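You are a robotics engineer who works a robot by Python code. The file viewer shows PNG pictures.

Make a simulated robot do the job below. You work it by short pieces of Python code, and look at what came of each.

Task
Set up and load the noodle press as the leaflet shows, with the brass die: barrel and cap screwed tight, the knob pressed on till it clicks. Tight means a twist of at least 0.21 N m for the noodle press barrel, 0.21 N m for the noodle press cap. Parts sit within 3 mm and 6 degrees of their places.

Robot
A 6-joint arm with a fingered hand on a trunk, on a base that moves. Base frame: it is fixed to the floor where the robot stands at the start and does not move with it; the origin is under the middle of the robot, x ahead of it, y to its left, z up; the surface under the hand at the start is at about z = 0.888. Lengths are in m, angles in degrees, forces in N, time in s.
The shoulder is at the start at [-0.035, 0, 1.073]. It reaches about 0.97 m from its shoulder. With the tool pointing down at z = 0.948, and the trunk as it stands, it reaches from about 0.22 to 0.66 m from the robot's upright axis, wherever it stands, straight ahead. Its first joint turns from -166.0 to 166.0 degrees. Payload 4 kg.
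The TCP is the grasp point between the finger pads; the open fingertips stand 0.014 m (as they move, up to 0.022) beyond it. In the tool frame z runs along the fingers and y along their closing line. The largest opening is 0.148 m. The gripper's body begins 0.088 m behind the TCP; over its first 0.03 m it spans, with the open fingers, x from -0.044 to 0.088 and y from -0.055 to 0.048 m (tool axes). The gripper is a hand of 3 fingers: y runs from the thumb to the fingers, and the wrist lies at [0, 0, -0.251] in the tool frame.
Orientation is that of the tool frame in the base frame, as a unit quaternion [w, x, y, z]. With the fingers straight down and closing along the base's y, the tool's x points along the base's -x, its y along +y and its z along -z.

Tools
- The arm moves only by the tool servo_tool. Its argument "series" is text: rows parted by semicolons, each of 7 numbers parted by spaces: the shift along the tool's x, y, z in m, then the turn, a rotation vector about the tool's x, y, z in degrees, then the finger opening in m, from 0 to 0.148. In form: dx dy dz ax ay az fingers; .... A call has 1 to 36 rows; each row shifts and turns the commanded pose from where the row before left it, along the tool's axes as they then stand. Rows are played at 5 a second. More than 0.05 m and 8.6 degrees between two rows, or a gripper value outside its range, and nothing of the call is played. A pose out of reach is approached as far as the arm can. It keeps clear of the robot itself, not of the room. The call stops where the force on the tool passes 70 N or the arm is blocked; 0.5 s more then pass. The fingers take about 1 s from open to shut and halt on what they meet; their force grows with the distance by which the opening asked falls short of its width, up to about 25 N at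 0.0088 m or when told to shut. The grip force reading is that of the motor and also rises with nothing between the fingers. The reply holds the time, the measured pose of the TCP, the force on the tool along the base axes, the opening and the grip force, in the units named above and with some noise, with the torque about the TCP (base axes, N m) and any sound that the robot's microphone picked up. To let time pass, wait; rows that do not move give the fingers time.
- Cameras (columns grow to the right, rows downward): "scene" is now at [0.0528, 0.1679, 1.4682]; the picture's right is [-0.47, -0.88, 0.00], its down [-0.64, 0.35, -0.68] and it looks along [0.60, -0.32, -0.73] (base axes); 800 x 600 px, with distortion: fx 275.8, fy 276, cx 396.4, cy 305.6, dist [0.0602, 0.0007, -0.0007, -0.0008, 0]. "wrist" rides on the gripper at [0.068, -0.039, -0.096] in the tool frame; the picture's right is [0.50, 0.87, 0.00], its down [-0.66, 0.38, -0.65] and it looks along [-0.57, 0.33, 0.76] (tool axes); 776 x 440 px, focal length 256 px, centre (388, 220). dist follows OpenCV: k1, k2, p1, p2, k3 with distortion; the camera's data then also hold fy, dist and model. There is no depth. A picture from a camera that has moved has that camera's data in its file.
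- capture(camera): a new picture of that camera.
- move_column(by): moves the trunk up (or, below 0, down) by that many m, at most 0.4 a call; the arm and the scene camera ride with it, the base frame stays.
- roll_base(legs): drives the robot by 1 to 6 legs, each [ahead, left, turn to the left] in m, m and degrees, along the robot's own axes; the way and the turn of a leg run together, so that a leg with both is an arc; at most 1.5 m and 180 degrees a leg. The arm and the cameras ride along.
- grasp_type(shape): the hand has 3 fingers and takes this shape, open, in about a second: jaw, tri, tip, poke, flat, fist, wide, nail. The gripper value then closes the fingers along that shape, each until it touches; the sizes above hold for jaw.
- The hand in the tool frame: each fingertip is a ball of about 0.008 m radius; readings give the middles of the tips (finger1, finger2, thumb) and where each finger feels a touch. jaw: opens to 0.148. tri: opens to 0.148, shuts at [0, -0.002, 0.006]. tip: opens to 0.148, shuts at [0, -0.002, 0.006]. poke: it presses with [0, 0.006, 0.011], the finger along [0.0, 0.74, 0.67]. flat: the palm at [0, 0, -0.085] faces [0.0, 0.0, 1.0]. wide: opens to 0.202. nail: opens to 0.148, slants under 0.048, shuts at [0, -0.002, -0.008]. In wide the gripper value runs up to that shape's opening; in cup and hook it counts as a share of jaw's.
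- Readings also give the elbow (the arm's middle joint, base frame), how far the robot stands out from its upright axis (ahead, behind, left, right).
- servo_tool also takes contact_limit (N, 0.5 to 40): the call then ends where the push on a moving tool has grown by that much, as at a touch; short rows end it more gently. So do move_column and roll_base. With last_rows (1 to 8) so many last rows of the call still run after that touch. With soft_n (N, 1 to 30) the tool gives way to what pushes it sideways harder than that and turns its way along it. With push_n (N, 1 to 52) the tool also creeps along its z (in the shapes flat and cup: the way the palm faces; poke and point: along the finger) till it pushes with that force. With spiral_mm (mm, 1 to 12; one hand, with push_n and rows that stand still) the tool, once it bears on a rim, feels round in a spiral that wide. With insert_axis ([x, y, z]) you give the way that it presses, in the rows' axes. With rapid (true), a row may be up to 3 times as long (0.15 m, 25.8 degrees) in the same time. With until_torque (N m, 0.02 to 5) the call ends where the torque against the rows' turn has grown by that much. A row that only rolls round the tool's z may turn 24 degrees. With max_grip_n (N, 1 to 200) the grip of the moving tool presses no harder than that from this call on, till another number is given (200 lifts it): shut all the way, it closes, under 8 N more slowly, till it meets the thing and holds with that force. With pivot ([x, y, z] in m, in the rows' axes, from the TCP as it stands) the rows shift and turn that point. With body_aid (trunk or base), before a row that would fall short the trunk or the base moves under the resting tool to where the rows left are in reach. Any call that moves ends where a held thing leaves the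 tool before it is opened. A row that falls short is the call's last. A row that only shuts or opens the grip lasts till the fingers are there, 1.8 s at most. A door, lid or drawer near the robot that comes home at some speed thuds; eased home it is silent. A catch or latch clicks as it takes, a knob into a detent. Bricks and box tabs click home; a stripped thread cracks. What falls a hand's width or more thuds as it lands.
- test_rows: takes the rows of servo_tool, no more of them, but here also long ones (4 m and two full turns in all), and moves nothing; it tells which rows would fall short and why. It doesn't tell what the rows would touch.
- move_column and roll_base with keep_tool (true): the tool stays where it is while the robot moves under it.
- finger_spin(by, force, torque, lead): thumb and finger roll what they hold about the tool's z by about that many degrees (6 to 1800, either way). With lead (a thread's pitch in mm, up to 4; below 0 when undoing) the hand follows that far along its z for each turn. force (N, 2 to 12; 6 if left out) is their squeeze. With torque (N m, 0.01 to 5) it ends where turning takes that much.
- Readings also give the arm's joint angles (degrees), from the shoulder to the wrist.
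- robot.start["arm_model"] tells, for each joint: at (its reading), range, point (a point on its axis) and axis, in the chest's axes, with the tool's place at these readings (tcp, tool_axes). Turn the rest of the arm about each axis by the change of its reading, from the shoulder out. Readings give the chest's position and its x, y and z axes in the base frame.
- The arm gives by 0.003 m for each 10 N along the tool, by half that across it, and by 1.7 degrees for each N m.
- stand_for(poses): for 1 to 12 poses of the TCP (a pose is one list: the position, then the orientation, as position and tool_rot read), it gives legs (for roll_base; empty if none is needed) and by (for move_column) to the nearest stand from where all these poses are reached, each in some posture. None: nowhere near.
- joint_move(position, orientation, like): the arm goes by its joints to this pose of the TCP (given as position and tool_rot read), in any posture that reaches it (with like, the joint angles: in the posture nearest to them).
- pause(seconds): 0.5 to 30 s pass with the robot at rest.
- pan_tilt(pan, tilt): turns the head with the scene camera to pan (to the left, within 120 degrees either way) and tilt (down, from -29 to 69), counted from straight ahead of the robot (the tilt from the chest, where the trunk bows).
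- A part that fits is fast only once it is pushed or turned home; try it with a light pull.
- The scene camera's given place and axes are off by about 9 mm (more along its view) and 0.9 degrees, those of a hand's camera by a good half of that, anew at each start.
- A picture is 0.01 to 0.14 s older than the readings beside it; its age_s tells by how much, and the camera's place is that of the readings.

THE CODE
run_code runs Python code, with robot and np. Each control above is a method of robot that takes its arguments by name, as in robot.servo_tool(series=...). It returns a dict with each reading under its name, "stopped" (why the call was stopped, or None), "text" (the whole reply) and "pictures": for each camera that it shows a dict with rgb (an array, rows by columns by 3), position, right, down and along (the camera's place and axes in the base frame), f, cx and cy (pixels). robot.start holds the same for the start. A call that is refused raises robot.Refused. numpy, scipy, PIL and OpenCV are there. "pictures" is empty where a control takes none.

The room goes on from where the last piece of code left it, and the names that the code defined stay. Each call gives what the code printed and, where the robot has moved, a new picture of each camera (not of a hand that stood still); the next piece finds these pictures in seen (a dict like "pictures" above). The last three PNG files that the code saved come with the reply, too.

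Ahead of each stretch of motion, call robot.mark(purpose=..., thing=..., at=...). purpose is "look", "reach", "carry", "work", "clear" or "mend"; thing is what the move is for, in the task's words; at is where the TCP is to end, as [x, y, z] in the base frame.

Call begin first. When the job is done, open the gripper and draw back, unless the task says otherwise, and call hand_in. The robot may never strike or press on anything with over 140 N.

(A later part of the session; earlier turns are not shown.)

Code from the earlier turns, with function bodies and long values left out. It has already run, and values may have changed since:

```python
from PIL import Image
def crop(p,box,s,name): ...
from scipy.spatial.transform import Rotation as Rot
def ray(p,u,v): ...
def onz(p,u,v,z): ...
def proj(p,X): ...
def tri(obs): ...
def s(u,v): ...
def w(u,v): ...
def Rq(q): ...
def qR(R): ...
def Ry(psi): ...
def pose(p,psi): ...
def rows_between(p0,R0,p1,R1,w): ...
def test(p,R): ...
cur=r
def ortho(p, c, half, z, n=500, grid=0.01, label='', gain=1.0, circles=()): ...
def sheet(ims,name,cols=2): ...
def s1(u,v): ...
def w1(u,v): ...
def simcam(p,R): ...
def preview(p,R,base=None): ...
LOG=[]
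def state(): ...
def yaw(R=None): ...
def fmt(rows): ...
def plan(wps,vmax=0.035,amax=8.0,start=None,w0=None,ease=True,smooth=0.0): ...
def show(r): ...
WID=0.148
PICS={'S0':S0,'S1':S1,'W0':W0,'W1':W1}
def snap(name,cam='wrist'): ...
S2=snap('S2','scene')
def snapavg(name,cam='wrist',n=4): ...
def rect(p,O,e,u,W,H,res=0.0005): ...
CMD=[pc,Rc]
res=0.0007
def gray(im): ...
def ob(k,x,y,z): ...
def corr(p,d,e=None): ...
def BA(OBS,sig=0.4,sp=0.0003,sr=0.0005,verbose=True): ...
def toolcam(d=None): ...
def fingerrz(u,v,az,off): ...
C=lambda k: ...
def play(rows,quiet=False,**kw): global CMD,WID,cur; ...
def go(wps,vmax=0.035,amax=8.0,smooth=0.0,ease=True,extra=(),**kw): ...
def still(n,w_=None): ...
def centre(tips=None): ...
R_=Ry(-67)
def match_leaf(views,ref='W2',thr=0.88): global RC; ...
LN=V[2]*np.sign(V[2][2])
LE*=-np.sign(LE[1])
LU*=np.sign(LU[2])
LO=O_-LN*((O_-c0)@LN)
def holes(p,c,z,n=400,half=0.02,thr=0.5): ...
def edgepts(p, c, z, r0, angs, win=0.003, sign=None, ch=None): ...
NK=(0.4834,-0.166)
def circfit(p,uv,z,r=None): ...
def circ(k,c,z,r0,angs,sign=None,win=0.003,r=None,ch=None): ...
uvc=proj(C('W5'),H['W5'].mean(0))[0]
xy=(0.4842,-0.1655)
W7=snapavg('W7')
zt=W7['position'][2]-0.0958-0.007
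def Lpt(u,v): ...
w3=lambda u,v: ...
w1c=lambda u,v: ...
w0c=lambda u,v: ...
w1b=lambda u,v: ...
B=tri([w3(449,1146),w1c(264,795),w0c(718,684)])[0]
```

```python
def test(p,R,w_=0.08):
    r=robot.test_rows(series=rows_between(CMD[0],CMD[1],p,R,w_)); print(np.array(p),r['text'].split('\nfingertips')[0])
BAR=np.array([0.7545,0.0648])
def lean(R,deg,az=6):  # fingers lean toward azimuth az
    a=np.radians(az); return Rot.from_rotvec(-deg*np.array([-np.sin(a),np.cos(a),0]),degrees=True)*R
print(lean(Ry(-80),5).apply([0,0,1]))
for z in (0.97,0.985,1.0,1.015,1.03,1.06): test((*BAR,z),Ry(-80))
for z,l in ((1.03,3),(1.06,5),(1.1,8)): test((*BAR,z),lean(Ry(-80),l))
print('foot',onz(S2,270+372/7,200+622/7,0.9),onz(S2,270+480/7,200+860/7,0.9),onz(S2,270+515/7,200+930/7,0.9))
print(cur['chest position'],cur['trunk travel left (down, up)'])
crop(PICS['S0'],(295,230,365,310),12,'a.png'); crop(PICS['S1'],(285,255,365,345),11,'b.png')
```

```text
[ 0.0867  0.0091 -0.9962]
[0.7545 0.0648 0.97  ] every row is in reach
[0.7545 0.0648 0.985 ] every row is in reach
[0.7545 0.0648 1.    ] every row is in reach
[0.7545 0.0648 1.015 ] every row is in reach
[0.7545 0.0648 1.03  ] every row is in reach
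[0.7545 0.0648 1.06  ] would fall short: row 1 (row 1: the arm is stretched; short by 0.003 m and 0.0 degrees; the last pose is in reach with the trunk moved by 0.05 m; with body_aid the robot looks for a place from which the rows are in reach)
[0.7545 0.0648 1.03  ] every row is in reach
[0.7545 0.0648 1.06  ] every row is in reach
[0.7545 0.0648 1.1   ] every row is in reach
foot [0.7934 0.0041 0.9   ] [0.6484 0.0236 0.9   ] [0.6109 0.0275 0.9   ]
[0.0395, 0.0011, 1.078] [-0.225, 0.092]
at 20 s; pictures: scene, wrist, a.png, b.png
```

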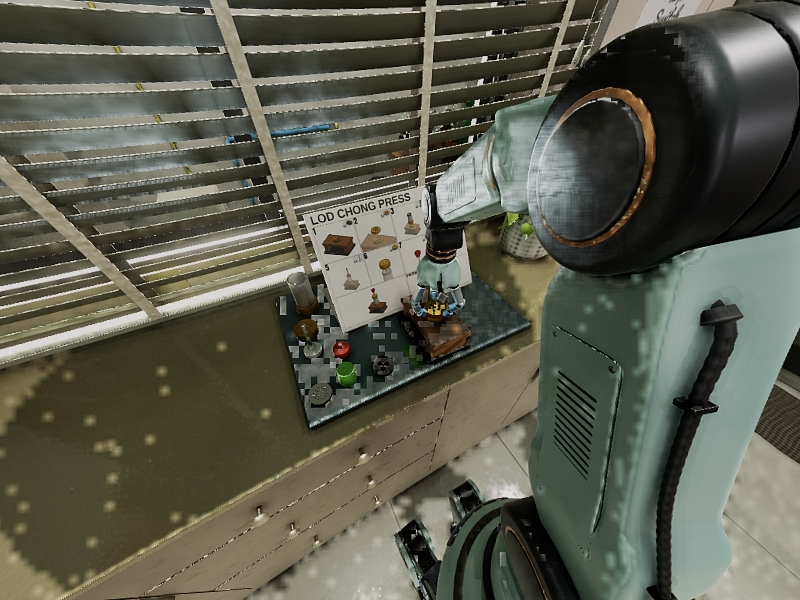

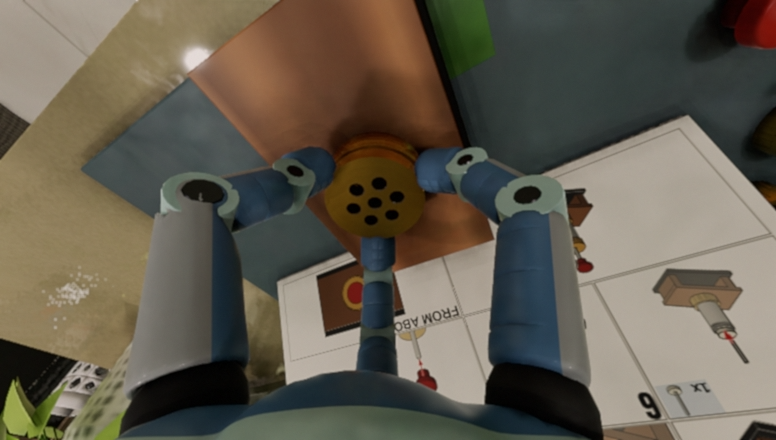

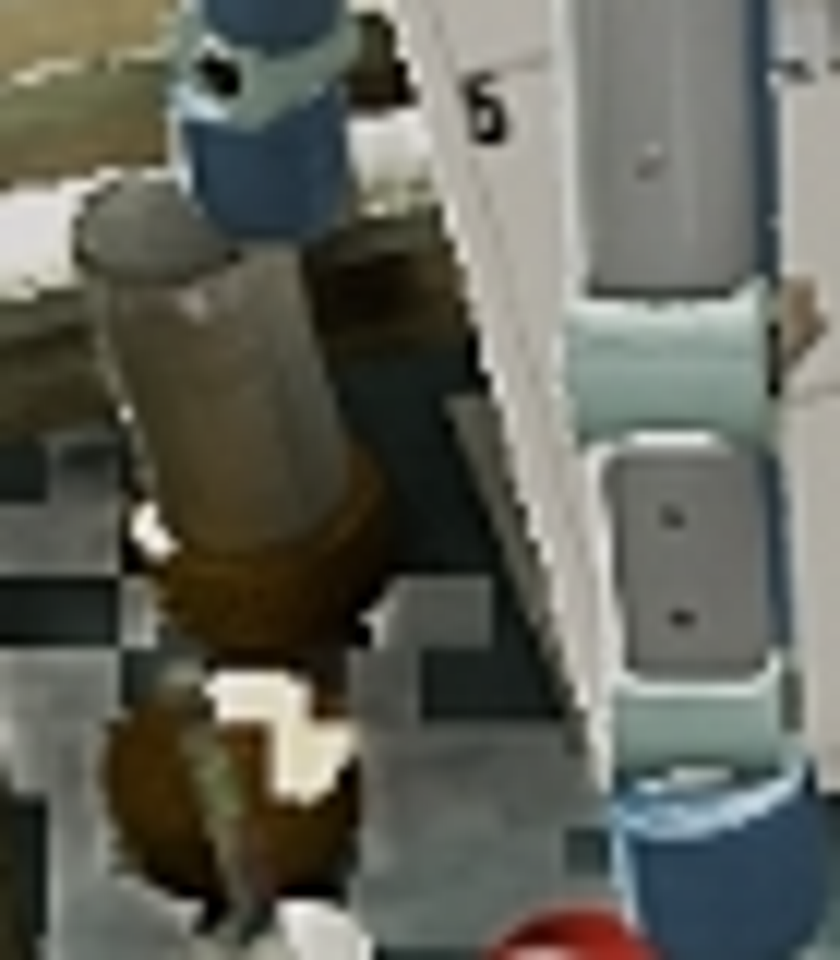

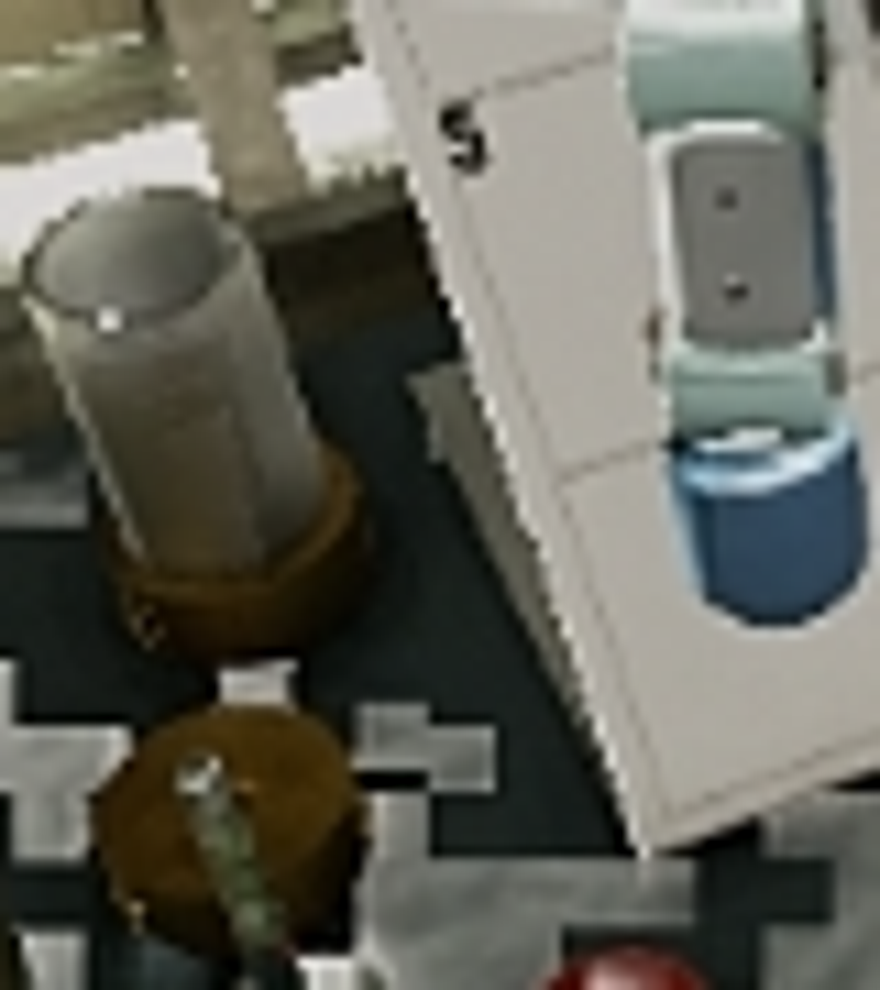

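```python
def handsph(w_):
    S=[]
    kr=min(0.066,0.052+(w_-0.048)*0.37); tr=w_/2+0.008
    for az in (30,150,-90):
        e=np.array([np.cos(np.radians(az)),np.sin(np.radians(az)),0])
        J=[(0.034,-0.095),(kr,-0.043),(0.4*kr+0.6*tr+0.004,-0.012),(tr,0.0045)]
        for (r0,z0),(r1,z1) in zip(J[:-1],J[1:]):
            for t in np.linspace(0,1,6): S.append([*(e*(r0+(r1-r0)*t)+[0,0,z0+(z1-z0)*t]),0.013 if z1<0 else 0.0105])
    for z in np.linspace(-0.09,-0.14,6):
        for a in np.radians(np.arange(0,360,20)): S.append([0.038*np.cos(a),0.038*np.sin(a),z,0.01])
    for z in np.linspace(-0.15,-0.2,4): S.append([0,0,z,0.04])
    for z in (-0.25,-0.28): S.append([0,0,z,0.06])
    S.append([0.07,-0.04,-0.105,0.026]); S.append([0.05,-0.03,-0.115,0.02])
    return np.array(S)
LBL=Lpt(21,449)
def d_leaf(X):
    q=X-LBL; a=q@LE; b=q@LU; c=q@LN
    return np.linalg.norm(np.stack([np.maximum(0,np.maximum(-a,a-0.423)),np.maximum(0,np.maximum(-b,b-0.302)),np.maximum(0,np.maximum(c,-0.005-c))],1),axis=1)
def d_cyl(X,c,r_,z0,z1):
    return np.hypot(np.maximum(0,np.hypot(X[:,0]-c[0],X[:,1]-c[1])-r_),np.maximum(0,np.maximum(z0-X[:,2],X[:,2]-z1)))
def d_box(X):
    q=X-np.array([0.4836,-0.1653,0]); a=np.radians(-7); u=q[:,0]*np.cos(a)+q[:,1]*np.sin(a); v=-q[:,0]*np.sin(a)+q[:,1]*np.cos(a)
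    return np.linalg.norm(np.stack([np.maximum(0,abs(u)-0.087),np.maximum(0,abs(v)-0.05),np.maximum(0,X[:,2]-0.97)],1),axis=1)
OB={'barrel':((0.7545,0.0648),0.0255,0.9,1.008),'nut':((0.7545,0.0648),0.032,0.9,0.926),'cap':((0.6675,0.10),0.03,0.9,0.92),'rod':((0.603,0.111),0.005,0.9,1.005),'disc':((0.602,0.11),0.022,0.9,0.912),'knob':((0.554,0.058),0.022,0.9,0.93),'dough':((0.489,0.08),0.02,0.9,0.945),'steel':((0.489,0.145),0.026,0.9,0.908),'black':((0.467,-0.005),0.026,0.9,0.908),'press':((0.4836,-0.1653),0.027,0.97,0.991)}
def clear(rows,start=None,held=None,skip=(),sub=3):
    p,R=start or CMD; best={}; w0=WID
    for i,w_ in enumerate(rows):
        for t in (np.arange(sub)+1)/sub:
            pp=p+R.apply(np.array(w_[:3])*t); RR=R*Rot.from_rotvec(np.array(w_[3:6])*t,degrees=True)
            S=handsph(max(w0+(w_[6]-w0)*t,0.02))
            if held is not None: S=np.vstack([S,held])
            X=pp+RR.apply(S[:,:3])
            D={'leaflet':d_leaf(X),'box':d_box(X),'mat':X[:,2]-0.9,'blinds':0.87+0.12*(X[:,1]-0.1)-X[:,0]}
            for k,v in OB.items(): D[k]=d_cyl(X,*v)
            for k,v in D.items():
                if k in skip: continue
                j=np.argmin(v-S[:,3]); m=(v-S[:,3])[j]
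                if k not in best or m<best[k][0]: best[k]=(m,i,S[j,:3])
        p,R,w0=pp,RR,w_[6]
    print('; '.join('%s %.0f mm (row %d, %s)'%(k,v[0]*1000,v[1],v[2].round(2)) for k,v in sorted(best.items(),key=lambda kv:kv[1][0]) if v[0]<0.04))
p0=CMD[0]; RB=Ry(-80)
open_rows=[[0,0,0,0,0,0,0.055],[0,0,0,0,0,0,0.066],[0,0,0,0,0,0,0.07]]
wps=[((p0[0],p0[1],1.055),CMD[1],0.075),((0.575,0.085,1.06),Ry(-75),0.075),((0.73,0.125,1.04),RB,0.075),((0.7545,0.071,1.03),RB,0.075)]
rows=plan(wps,0.04,start=tuple(CMD),w0=0.07,smooth=0.8); print(len(rows))
clear(rows,skip=('press',))
print(robot.test_rows(series=fmt(rows))['text'])
st=(np.array([0.7545,0.071,1.03]),RB)
clear(plan([((0.7545,0.0648,0.992),RB,0.072)],0.01,start=st,w0=0.075),start=st)
```

```text
16
barrel 10 mm (row 14, [-0.04  0.02  0.  ]); leaflet 13 mm (row 15, [-0.04 -0.01 -0.09]); box 18 mm (row 0, [0.03 0.02 0.  ]); rod 32 mm (row 11, [ 0.   -0.05  0.  ])
every row is in reach
fingertips at the last pose, as now bent (base frame): [[0.762, 0.099, 1.025], [0.771, 0.049, 1.025], [0.721, 0.066, 1.025]]
barrel 6 mm (row 2, [-0.04  0.02  0.  ]); leaflet 6 mm (row 5, [-0.04 -0.01 -0.13])
at 20 s; pictures: scene, wrist
```

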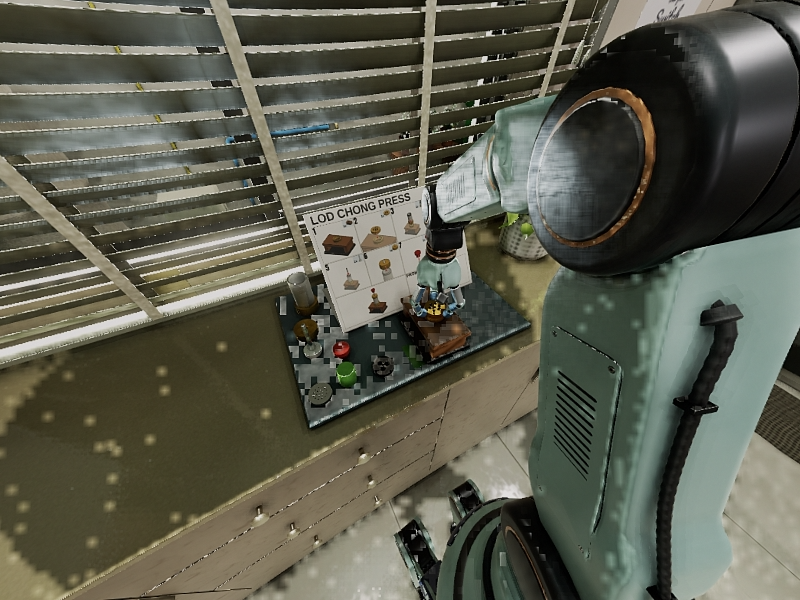

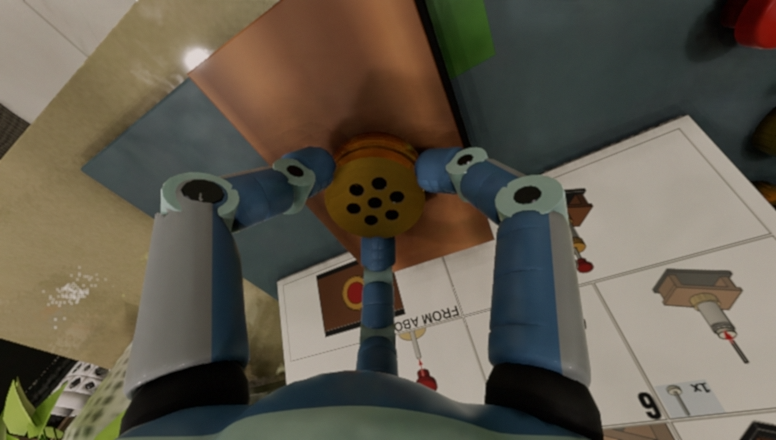

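```python
robot.mark(purpose="clear",thing="brass die",at=[0.485,-0.164,1.05])
play([[0,0,0,0,0,0,0.052],[0,0,0,0,0,0,0.060],[0,0,0,0,0,0,0.068]]+plan([((p0[0],p0[1],1.05),CMD[1],0.075)],0.03,start=tuple(CMD),w0=0.07))
W8=snapavg('W8')
h=holes(C('W8'),NK,0.991); print(len(h),h.mean(0))
sheet([ortho(C('W8'),NK,0.04,0.9828,n=600,circles=[(0.4836,-0.1653,0.027)],gain=1.4),ortho(C('W8'),NK,0.04,0.991,n=600,circles=[(0.4836,-0.1653,0.0253)],gain=1.4)],'b.png')
```

```text
t 22.5 pos [0.484, -0.1627, 1.0485] yaw -67.3 tilt [0. 0.] F [0.0, -0.2, -0.2] T [-0.02, -0.01, 0.0] w 0.0749 g 0.0 j [17.6, 3.9, 0.0, 104.7, 3.3, 62.1, -47.2]
    fingertips: [[0.0392, 0.0235, 0.0063], [-0.0395, 0.0226, 0.0066], [0.0005, -0.0451, 0.0053]]
    joints allow a turn about the tool's z of: [220.0, -120.0]
    stops so far: 1
    cmd [ 0.4852 -0.164   1.05  ] yaw -67.3 [0. 0.]
4 [ 0.489  -0.1652  0.991 ]
at 23 s; pictures: scene, wrist, b.png
```

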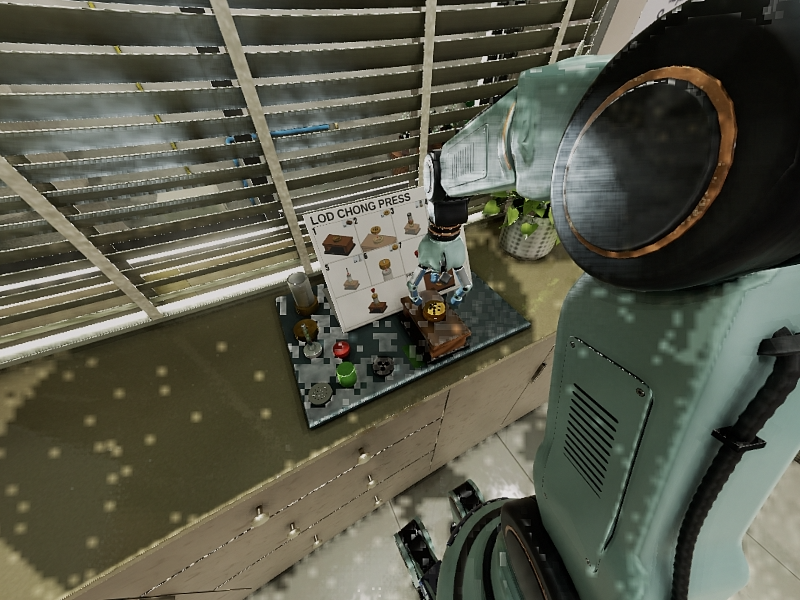

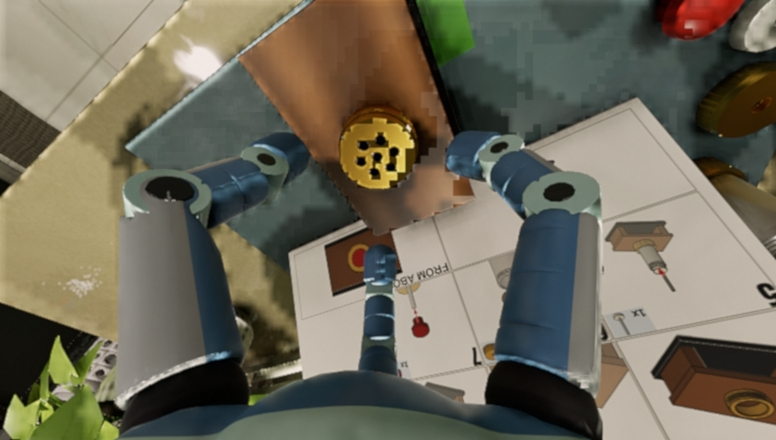

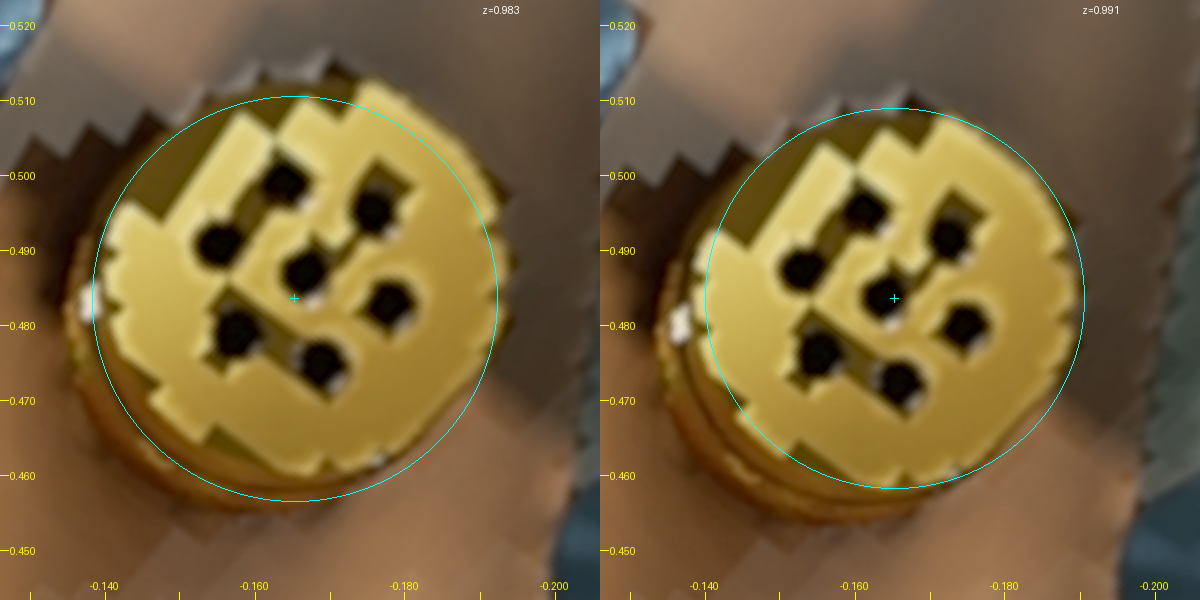

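```python
def play(rows,quiet=False,**kw):
    global cur,WID,CMD
    r=robot.servo_tool(series=fmt(rows),**kw); cur=r; WID=rows[-1][6]; LOG.append(r)
    p,R=CMD; pm,Rm=np.array(r['position']),Rq(r['tool_rot']); path=[(p,R)]
    for w_ in rows:
        for t in (np.arange(10)+1)/10: path.append((p+R.apply(np.array(w_[:3])*t),R*Rot.from_rotvec(np.array(w_[3:6])*t,degrees=True)))
        p,R=path[-1]
    if r['stopped'] and "row's line" in r['text']:
        CMD=list(min(path,key=lambda q:np.linalg.norm(q[0]-pm)+0.05*(q[1].inv()*Rm).magnitude()))
    elif r['stopped'] or any(k in kw for k in('push_n','soft_n','pivot')): CMD=[pm,Rm]
    else: CMD=[p,R]
    if not quiet: show(r); print('    cmd',CMD[0],'yaw %.1f'%yaw(CMD[1]),CMD[1].apply([0,0,1])[:2])
    return r
CMD=[np.array([0.4842,-0.1635,1.049]),Ry(-67.2)]
robot.mark(purpose="reach",thing="barrel",at=[0.7545,0.0648,0.992])
wps=[((0.575,0.085,1.06),Ry(-75),0.075),((0.725,0.115,1.042),RB,0.075)]
rows=plan(wps,0.04,start=tuple(CMD),smooth=1.0); clear(rows)
play(rows)
W9=snapavg('W9')
sheet([ortho(C('W9'),BAR,0.05,1.007,n=600,circles=[(*BAR,0.0245)],gain=1.3)],'b.png',1)
```

```text
barrel 19 mm (row 12, [-0.04  0.02  0.  ]); leaflet 32 mm (row 10, [-0.05  0.03 -0.02]); rod 34 mm (row 10, [ 0.   -0.05  0.  ])
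t 25.5 pos [0.726, 0.1143, 1.0416] yaw -80.0 tilt [-0.0054 -0.0033] F [0.1, -0.8, -0.9] T [-0.02, -0.04, 0.0] w 0.075 g 0.1 j [-16.6, 43.4, 0.0, 39.7, -2.8, 87.8, 1.1]
    fingertips: [[0.0392, 0.0235, 0.0063], [-0.0395, 0.0226, 0.0066], [0.0005, -0.0451, 0.0053]]
    joints allow a turn about the tool's z of: [170.0, -170.0]
    stops so far: 1
    cmd [0.725 0.115 1.042] yaw -80.0 [0. 0.]
at 26 s; pictures: scene, wrist, b.png
```

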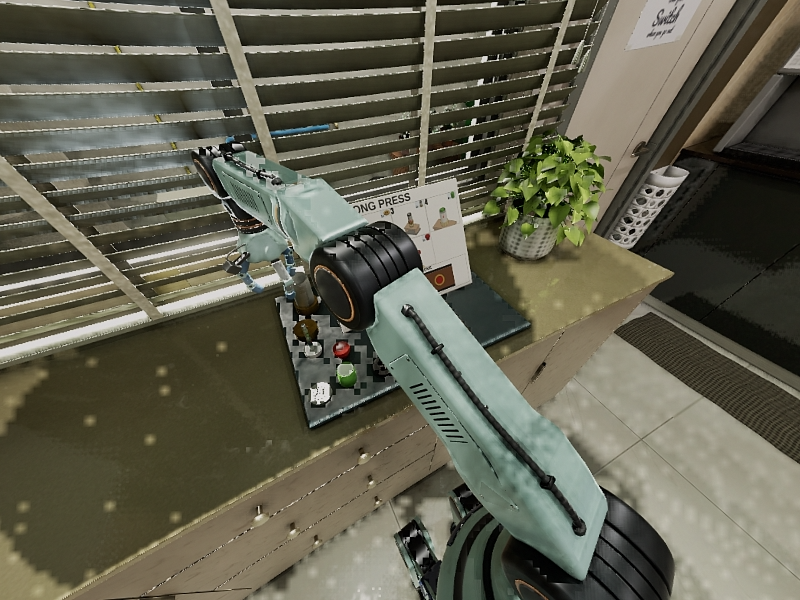

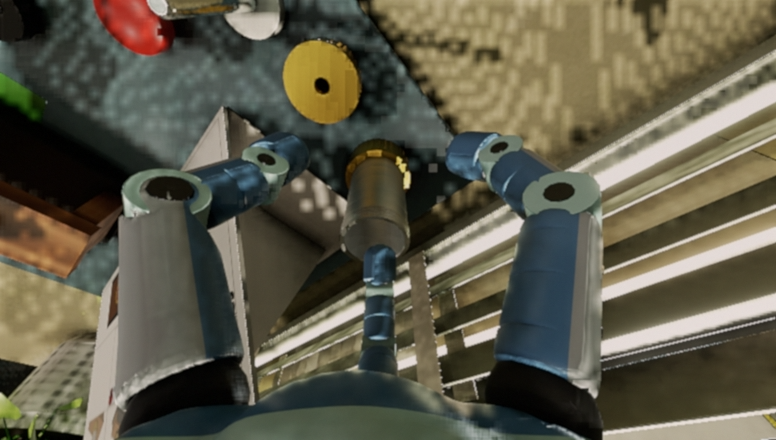

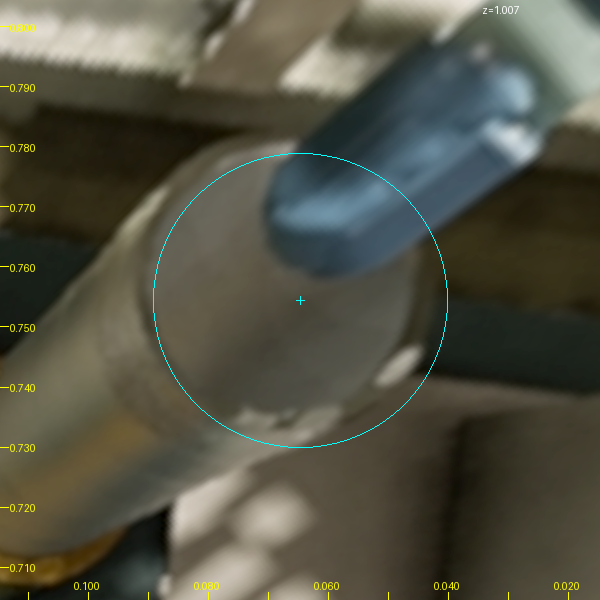

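```python
im=Image.fromarray((255*(W9['rgb']/255.)**0.7).astype(np.uint8)).crop((190,90,450,400)).resize((1040,1240),Image.BICUBIC); im.save('a.png')
def onplane(p,u,v,P0,n):
    o,d=ray(p,u,v); return o+d*((P0-o)@n)/(d@n)
for uv in [(224,107),(325,252),(343,243),(300,290),(270,328),(252,350)]: print(uv,onplane(C('W9'),*uv,LBL,LE))
print('barrel',*tri([w3(449,1146),w1c(264,795),(C('W9'),*ob('W9',0,0,0)*0+proj(C('W9'),[0.7572,0.0675,1.007])[0])]))
```

```text
(224, 107) [0.6144 0.027  0.9005]
(325, 252) [0.7452 0.0112 0.9846]
(343, 243) [0.7618 0.0092 0.9616]
(300, 290) [0.733  0.0127 1.0296]
(270, 328) [0.7216 0.0141 1.0622]
(252, 350) [0.7161 0.0147 1.0767]
barrel [0.7576 0.0663 1.005 ] [[-0.7, -0.3], [-0.1, 0.5], [-0.5, -0.9]]
at 26 s; pictures: a.png
```

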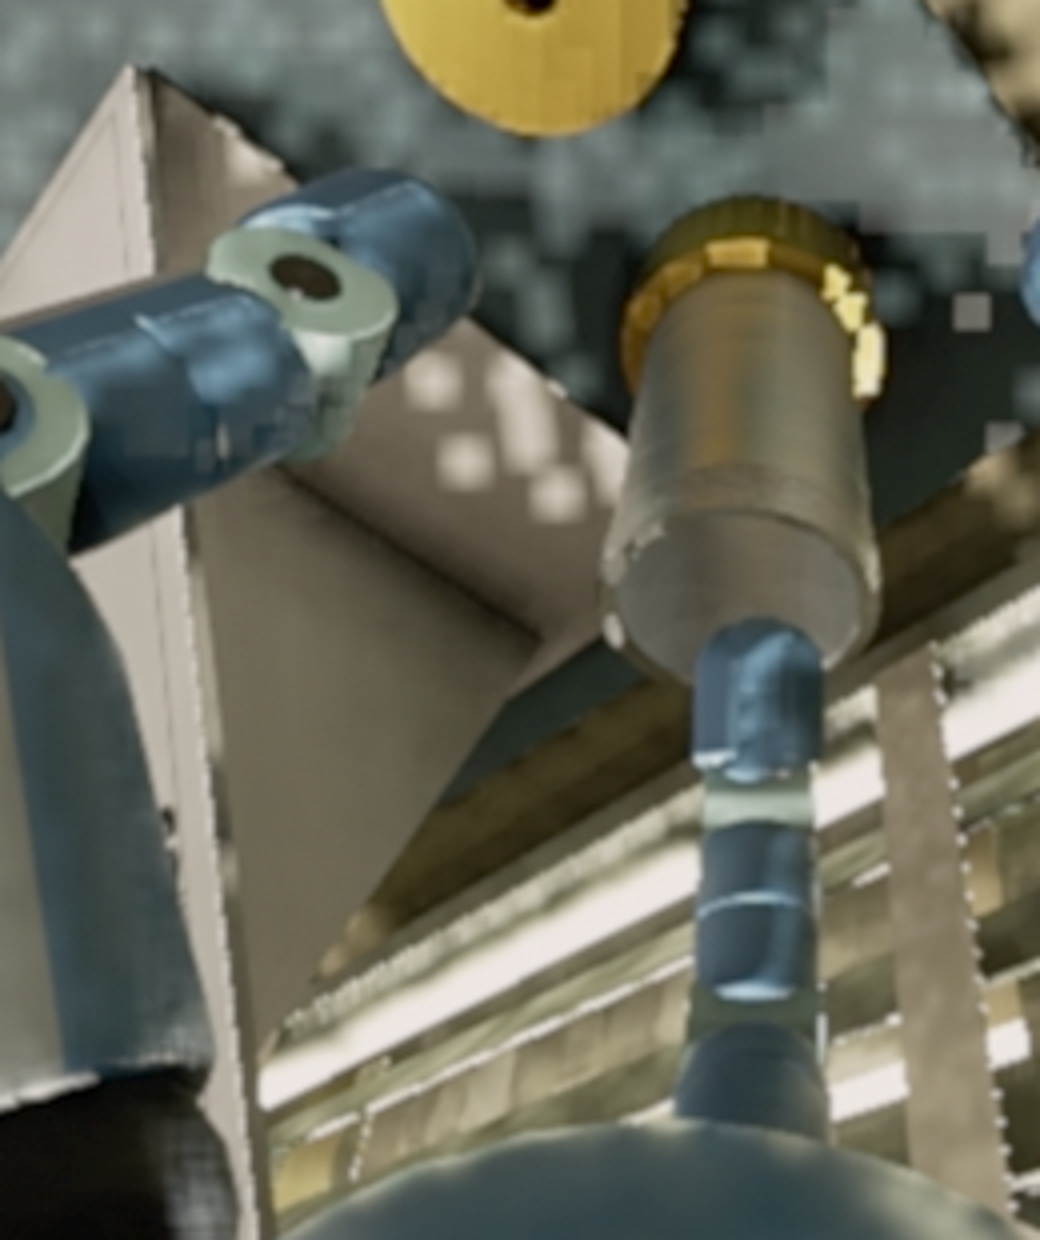

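```python
BAR=np.array([0.7575,0.0663]); OB['barrel']=(BAR,0.0255,0.9,1.006); OB['nut']=(BAR,0.032,0.9,0.926)
rows=plan([((0.7565,0.069,1.028),RB,0.074)],0.02,start=tuple(CMD)); clear(rows)
play(rows)
rows=plan([((0.7570,0.0672,1.015),RB,0.074),((0.7570,0.0672,0.990),RB,0.072)],0.005,start=tuple(CMD),ease=False); clear(rows)
play(rows,contact_limit=4)
W10=snapavg('W10')
sheet([ortho(C('W10'),BAR,0.05,1.005,n=600,circles=[(*BAR,0.0245)],gain=1.3)],'b.png',1)
```

```text
barrel 11 mm (row 3, [-0.04  0.02  0.  ]); leaflet 11 mm (row 4, [-0.04 -0.01 -0.1 ])
t 26.9 pos [0.7574, 0.0684, 1.0295] yaw -80.0 tilt [-0.0013 -0.0015] F [0.0, -0.2, 0.4] T [-0.01, 0.04, 0.0] w 0.075 g 0.0 j [-12.0, 54.7, 0.0, 18.9, -2.1, 97.0, -3.8]
    fingertips: [[0.0392, 0.0235, 0.0063], [-0.0395, 0.0226, 0.0066], [0.0005, -0.0451, 0.0053]]
    joints allow a turn about the tool's z of: [170.0, -160.0]
    stops so far: 1
    cmd [0.7565 0.069  1.028 ] yaw -80.0 [0. 0.]
barrel 7 mm (row 7, [-0.04  0.02  0.  ]); leaflet 9 mm (row 2, [-0.04 -0.01 -0.12])
t 29.0 pos [0.7579, 0.0676, 0.9902] yaw -80.0 tilt [-0.0013 -0.0015] F [0.0, -0.1, -0.7] T [0.01, -0.01, 0.0] w 0.0731 g 0.0 j [-11.9, 51.3, 0.0, 32.1, -2.1, 87.2, -3.6]
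    fingertips: [[0.0379, 0.0222, 0.005], [-0.0375, 0.0218, 0.0063], [0.0005, -0.0451, 0.0053]]
    joints allow a turn about the tool's z of: [170.0, -160.0]
    stops so far: 1
    cmd [0.757  0.0672 0.99  ] yaw -80.0 [0. 0.]
at 29 s; pictures: scene, wrist, b.png
```

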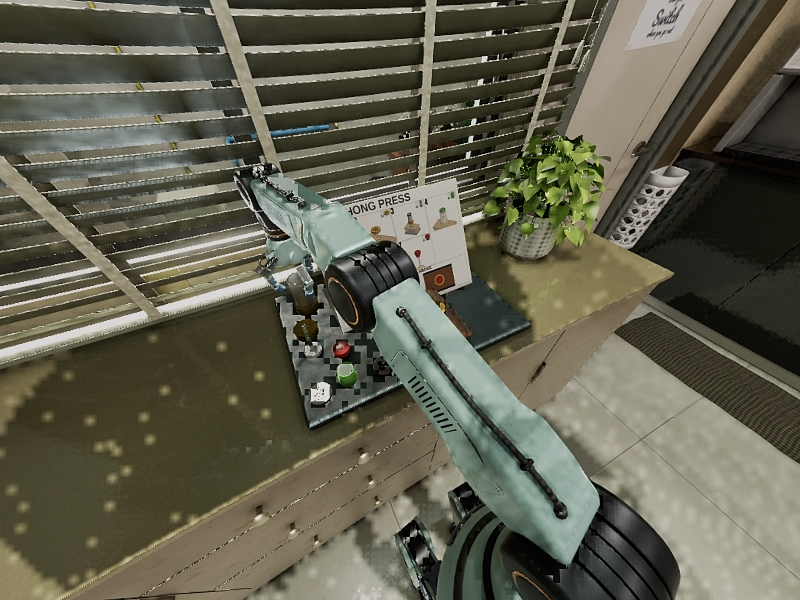

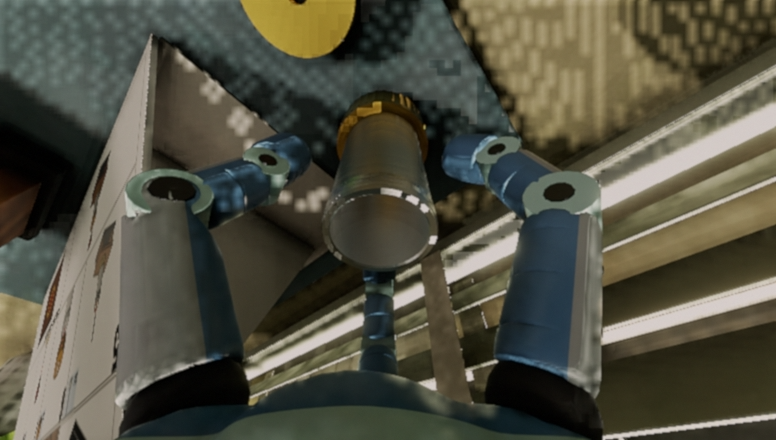

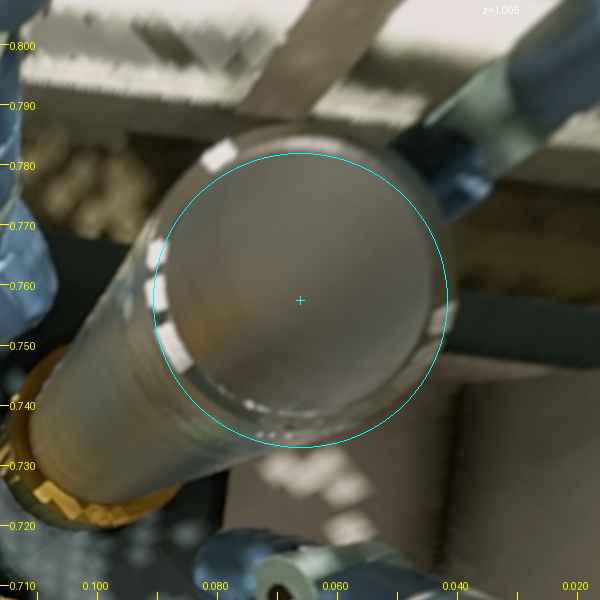

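```python
d=CMD[1].inv().apply([0.0012,-0.0007,0])
play([[*d,0,0,0,0.062],[0,0,0,0,0,0,0.054],[0,0,0,0,0,0,0.046],[0,0,0,0,0,0,0.03],[0,0,0,0,0,0,0.03]],max_grip_n=25)
print(centre())
W11=snapavg('W11')
sheet([ortho(C('W11'),BAR,0.05,1.006,n=600,circles=[(*cur['position'][:2],0.0255)],gain=1.3)],'b.png',1)
```

```text
t 31.1 pos [0.7574, 0.0665, 0.9902] yaw -80.0 tilt [-0.0013 -0.0015] F [-0.5, 0.0, 0.1] T [-0.03, 0.02, 0.0] w 0.0487 g 24.8 j [-11.8, 51.7, 0.0, 31.5, -2.1, 87.5, -3.6]
    mean force: [0.27, 0.29, 0.0]
    fingertips: [[0.0257, 0.0157, 0.0057], [-0.0263, 0.0153, 0.0045], [0.0002, -0.0304, 0.0051]]
    touch: [[0.0217, 0.0125, 0.0055], [-0.022, 0.0121, 0.0052], [0.0001, -0.0247, 0.0052]]
    joints allow a turn about the tool's z of: [170.0, -160.0]
    stops so far: 1
    cmd [0.7582 0.0665 0.99  ] yaw -80.0 [0. 0.]
(array([-0.0002, -0.0001]), np.float64(0.03031523592734383))
at 31 s; pictures: scene, wrist, b.png
```

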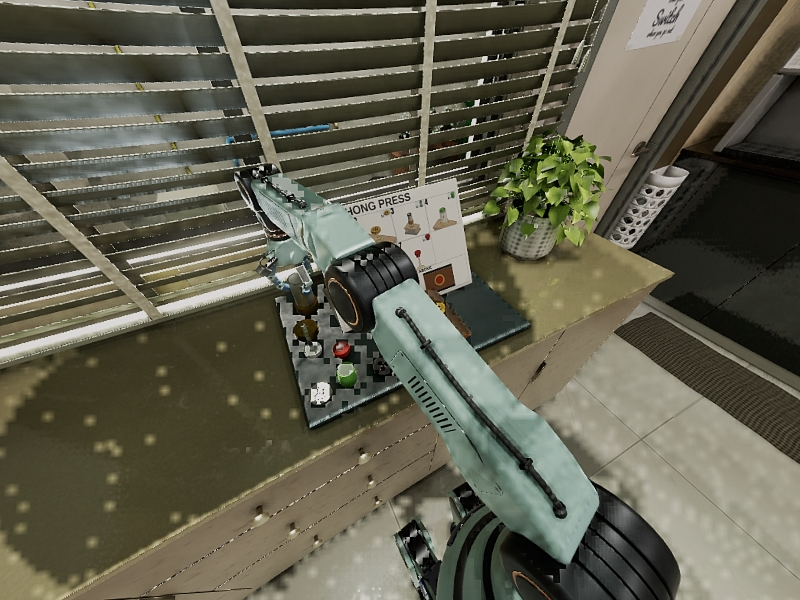

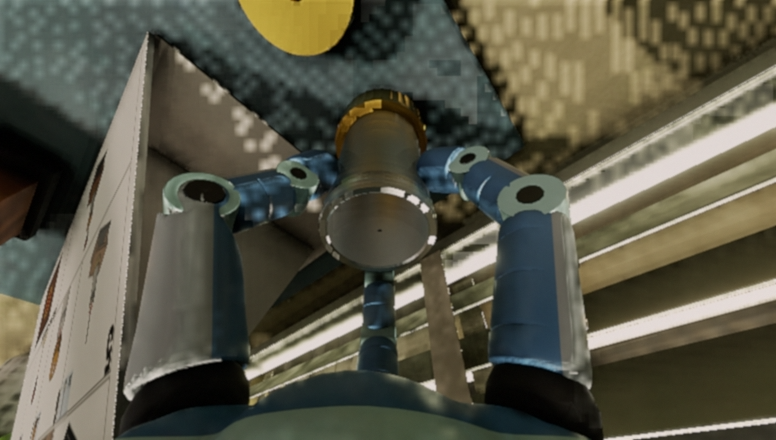

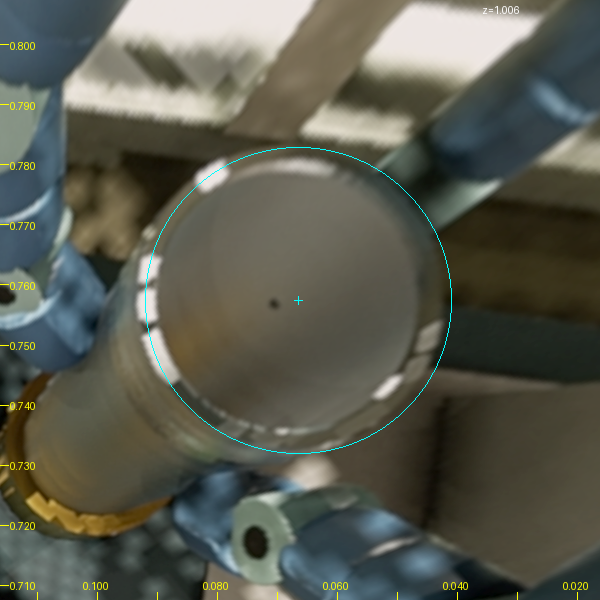

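```python
held=np.array([[0,0,z,0.026] for z in np.linspace(0.0,0.06,5)]+[[0.024*np.cos(a),0.024*np.sin(a),z,0.008] for a in np.radians(np.arange(0,360,20)) for z in (0.07,0.083)])
WID=0.03
_hs=handsph
def handsph(w_): return _hs(max(w_,HW))
HW=0.049
NKc=np.array([0.4838,-0.1650])
p0=CMD[0]
wps=[((p0[0]-0.001,0.070,1.015),RB,0.03),((0.742,0.098,1.055),RB,0.03),((0.69,0.105,1.125),RB,0.03),((0.59,0.07,1.135),Ry(-55),0.03),((0.52,-0.06,1.13),Ry(0),0.03),((*NKc,1.115),Ry(46),0.03)]
rows=plan(wps,0.025,8.3,start=tuple(CMD),smooth=0.8); print(len(rows))
clear(rows[1:],start=(CMD[0]+CMD[1].apply(rows[0][:3]),CMD[1]),held=held,skip=('barrel','nut'))
print(robot.test_rows(series=fmt(rows))['text'])
```

```text
25
leaflet 11 mm (row 0, [-0.04 -0.01 -0.13]); mat 12 mm (row 0, [0.02 0.   0.08]); cap 32 mm (row 1, [ 0.01 -0.02  0.08]); press 33 mm (row 23, [0.02 0.   0.08]); rod 36 mm (row 8, [ 0.02 -0.01  0.08])
every row is in reach
fingertips at the last pose, as now bent (base frame): [[0.455, -0.174, 1.111], [0.491, -0.136, 1.111], [0.506, -0.186, 1.111]]
at 31 s; pictures: scene, wrist
```

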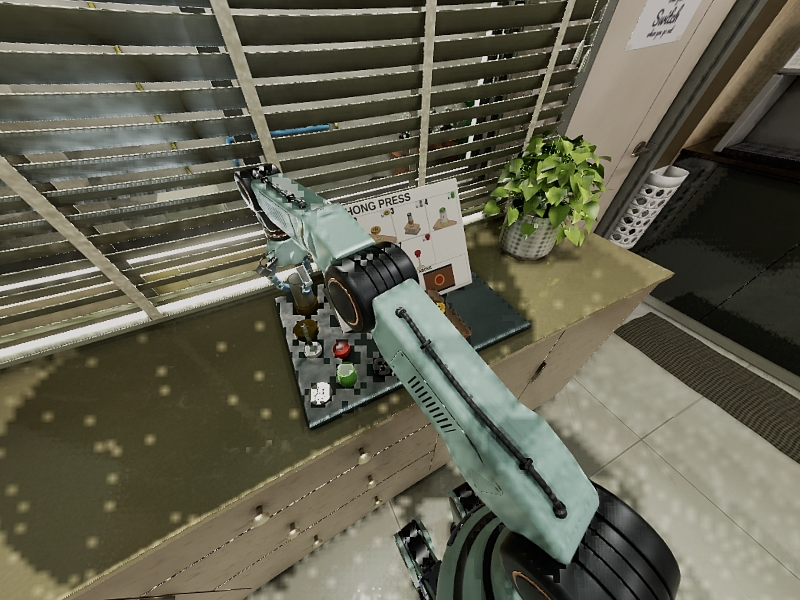

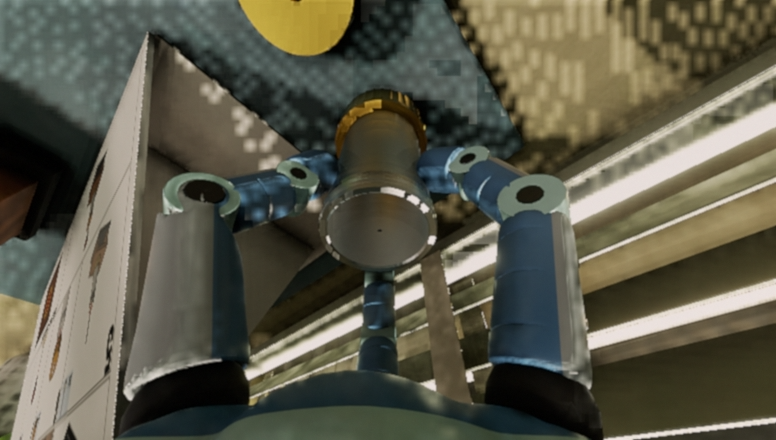

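```python
robot.mark(purpose="carry",thing="barrel",at=[0.4838,-0.165,1.075])
play(rows+still(2))
W12=snapavg('W12'); S12=snap('S12','scene'); print(centre())
sheet([Image.fromarray((255*(p['rgb']/255.)**0.8).astype(np.uint8)).crop((300,50,460,290)).resize((640,960),Image.BICUBIC) for p in (W11,W12)],'a.png')
crop(S12,(390,220,490,360),7,'b.png')
```

```text
t 36.9 pos [0.4841, -0.1645, 1.1176] yaw 46.0 tilt [-0.0008  0.0018] F [0.1, 0.6, -2.8] T [0.04, -0.01, -0.02] w 0.0488 g 25.2 j [18.3, 1.3, 0.0, 96.6, 3.3, 73.1, -160.5]
    mean force: [-0.13, -0.21, -3.98]
    fingertips: [[0.0242, 0.015, 0.0047], [-0.0263, 0.0153, 0.0045], [0.0002, -0.0304, 0.0051]]
    touch: [[0.0211, 0.0123, 0.0038], [-0.0227, 0.0121, 0.0054], [-0.0011, -0.0254, 0.0054]]
    joints allow a turn about the tool's z of: [330.0, -10.0]
    stops so far: 1
    cmd [ 0.4838 -0.165   1.115 ] yaw 46.0 [0. 0.]
(array([-0.0011, -0.0006]), np.float64(0.02978434274223132))
at 37 s; pictures: scene, wrist, a.png, b.png
```

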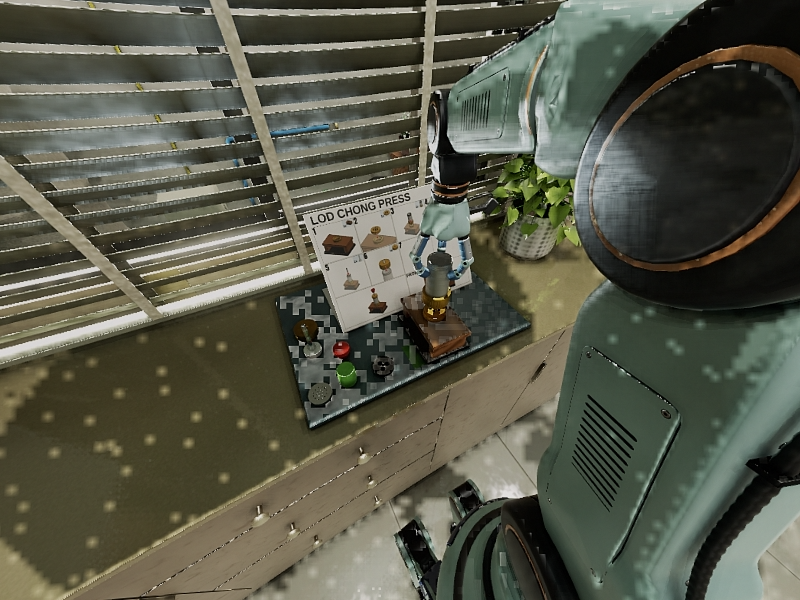

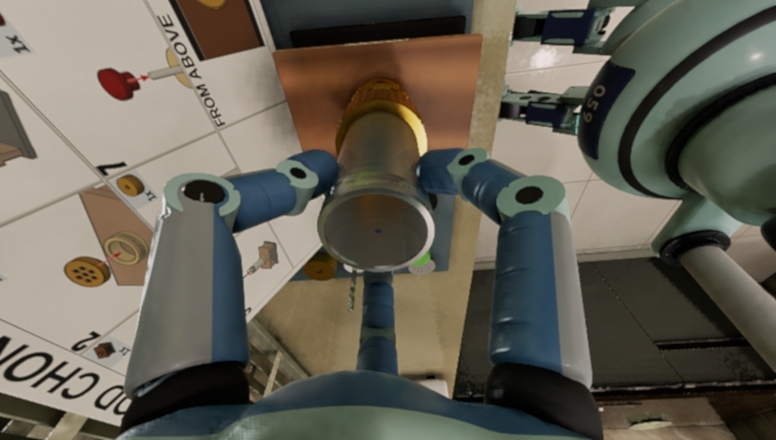

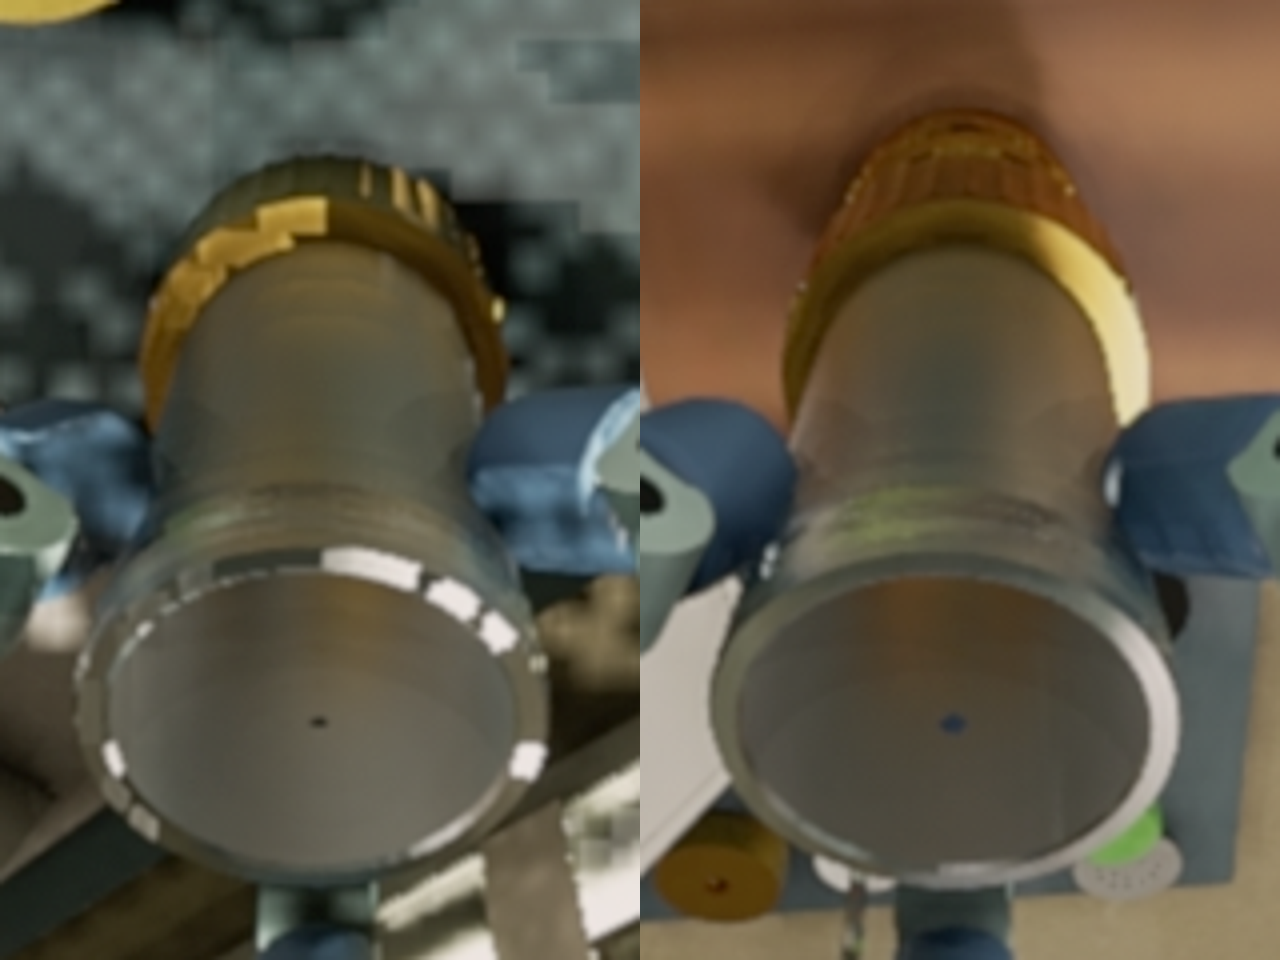

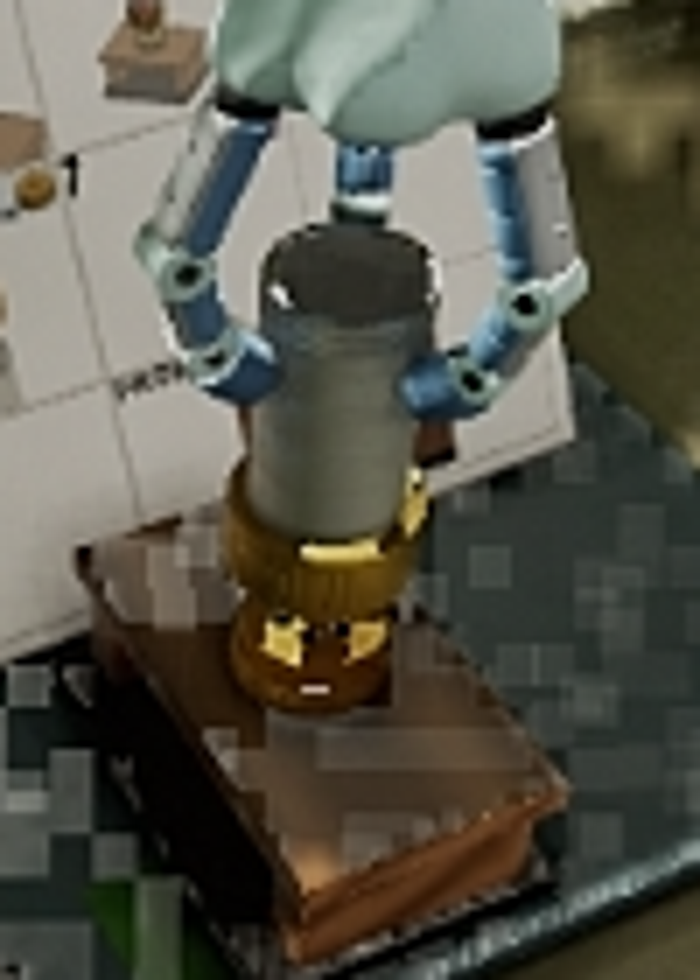

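```python
c=C('W12'); ztcp=W12['position'][2]-0.0958; tcp=np.array(cur['position']); print(ztcp,tcp)
NKz=(0.4836,-0.1653)
ims=[]
for z,rr in ((ztcp+0.0165,(0.0255,0.0218)),(ztcp-0.066,(0.0305,0.025)),(ztcp-0.090,(0.0305,)),(0.9828,(0.027,)),(0.968,(0.027,))):
    ims.append(ortho(c,NKz,0.04,z,n=480,circles=[(*NKz,r_) for r_ in rr],gain=1.4))
sheet(ims,'a.png',3)
print('top in',circ('W12',NKz,ztcp+0.0165,0.0218,range(0,360,6),None,0.002))
print('nut top out',circ('W12',NKz,ztcp-0.066,0.0305,range(256-95,256+95,5),-1,0.002))
print('tube foot',circ('W12',NKz,ztcp-0.066,0.025,range(256-65,256+65,5),1,0.002,ch=(0.6,0.4,-1)))
# leaflet check with the new yaw
LOBS=match_leaf(['W0','W1','W2','W3','W4','W6','W7','W8','W12'])
print({k:sum(k in o for o in LOBS.values()) for k in ['W7','W8','W12']})
```

```text
1.1174 [ 0.4841 -0.1645  1.1176]
top in (array([ 0.4837, -0.1648,  0.0224]), np.float64(0.09), 60)
nut top out (array([ 0.4834, -0.1653,  0.0318]), np.float64(0.09), 37)
tube foot (array([ 0.4837, -0.1667,  0.0251]), np.float64(0.14), 26)
{'W7': 17, 'W8': 22, 'W12': 16}
at 37 s; pictures: a.png
```

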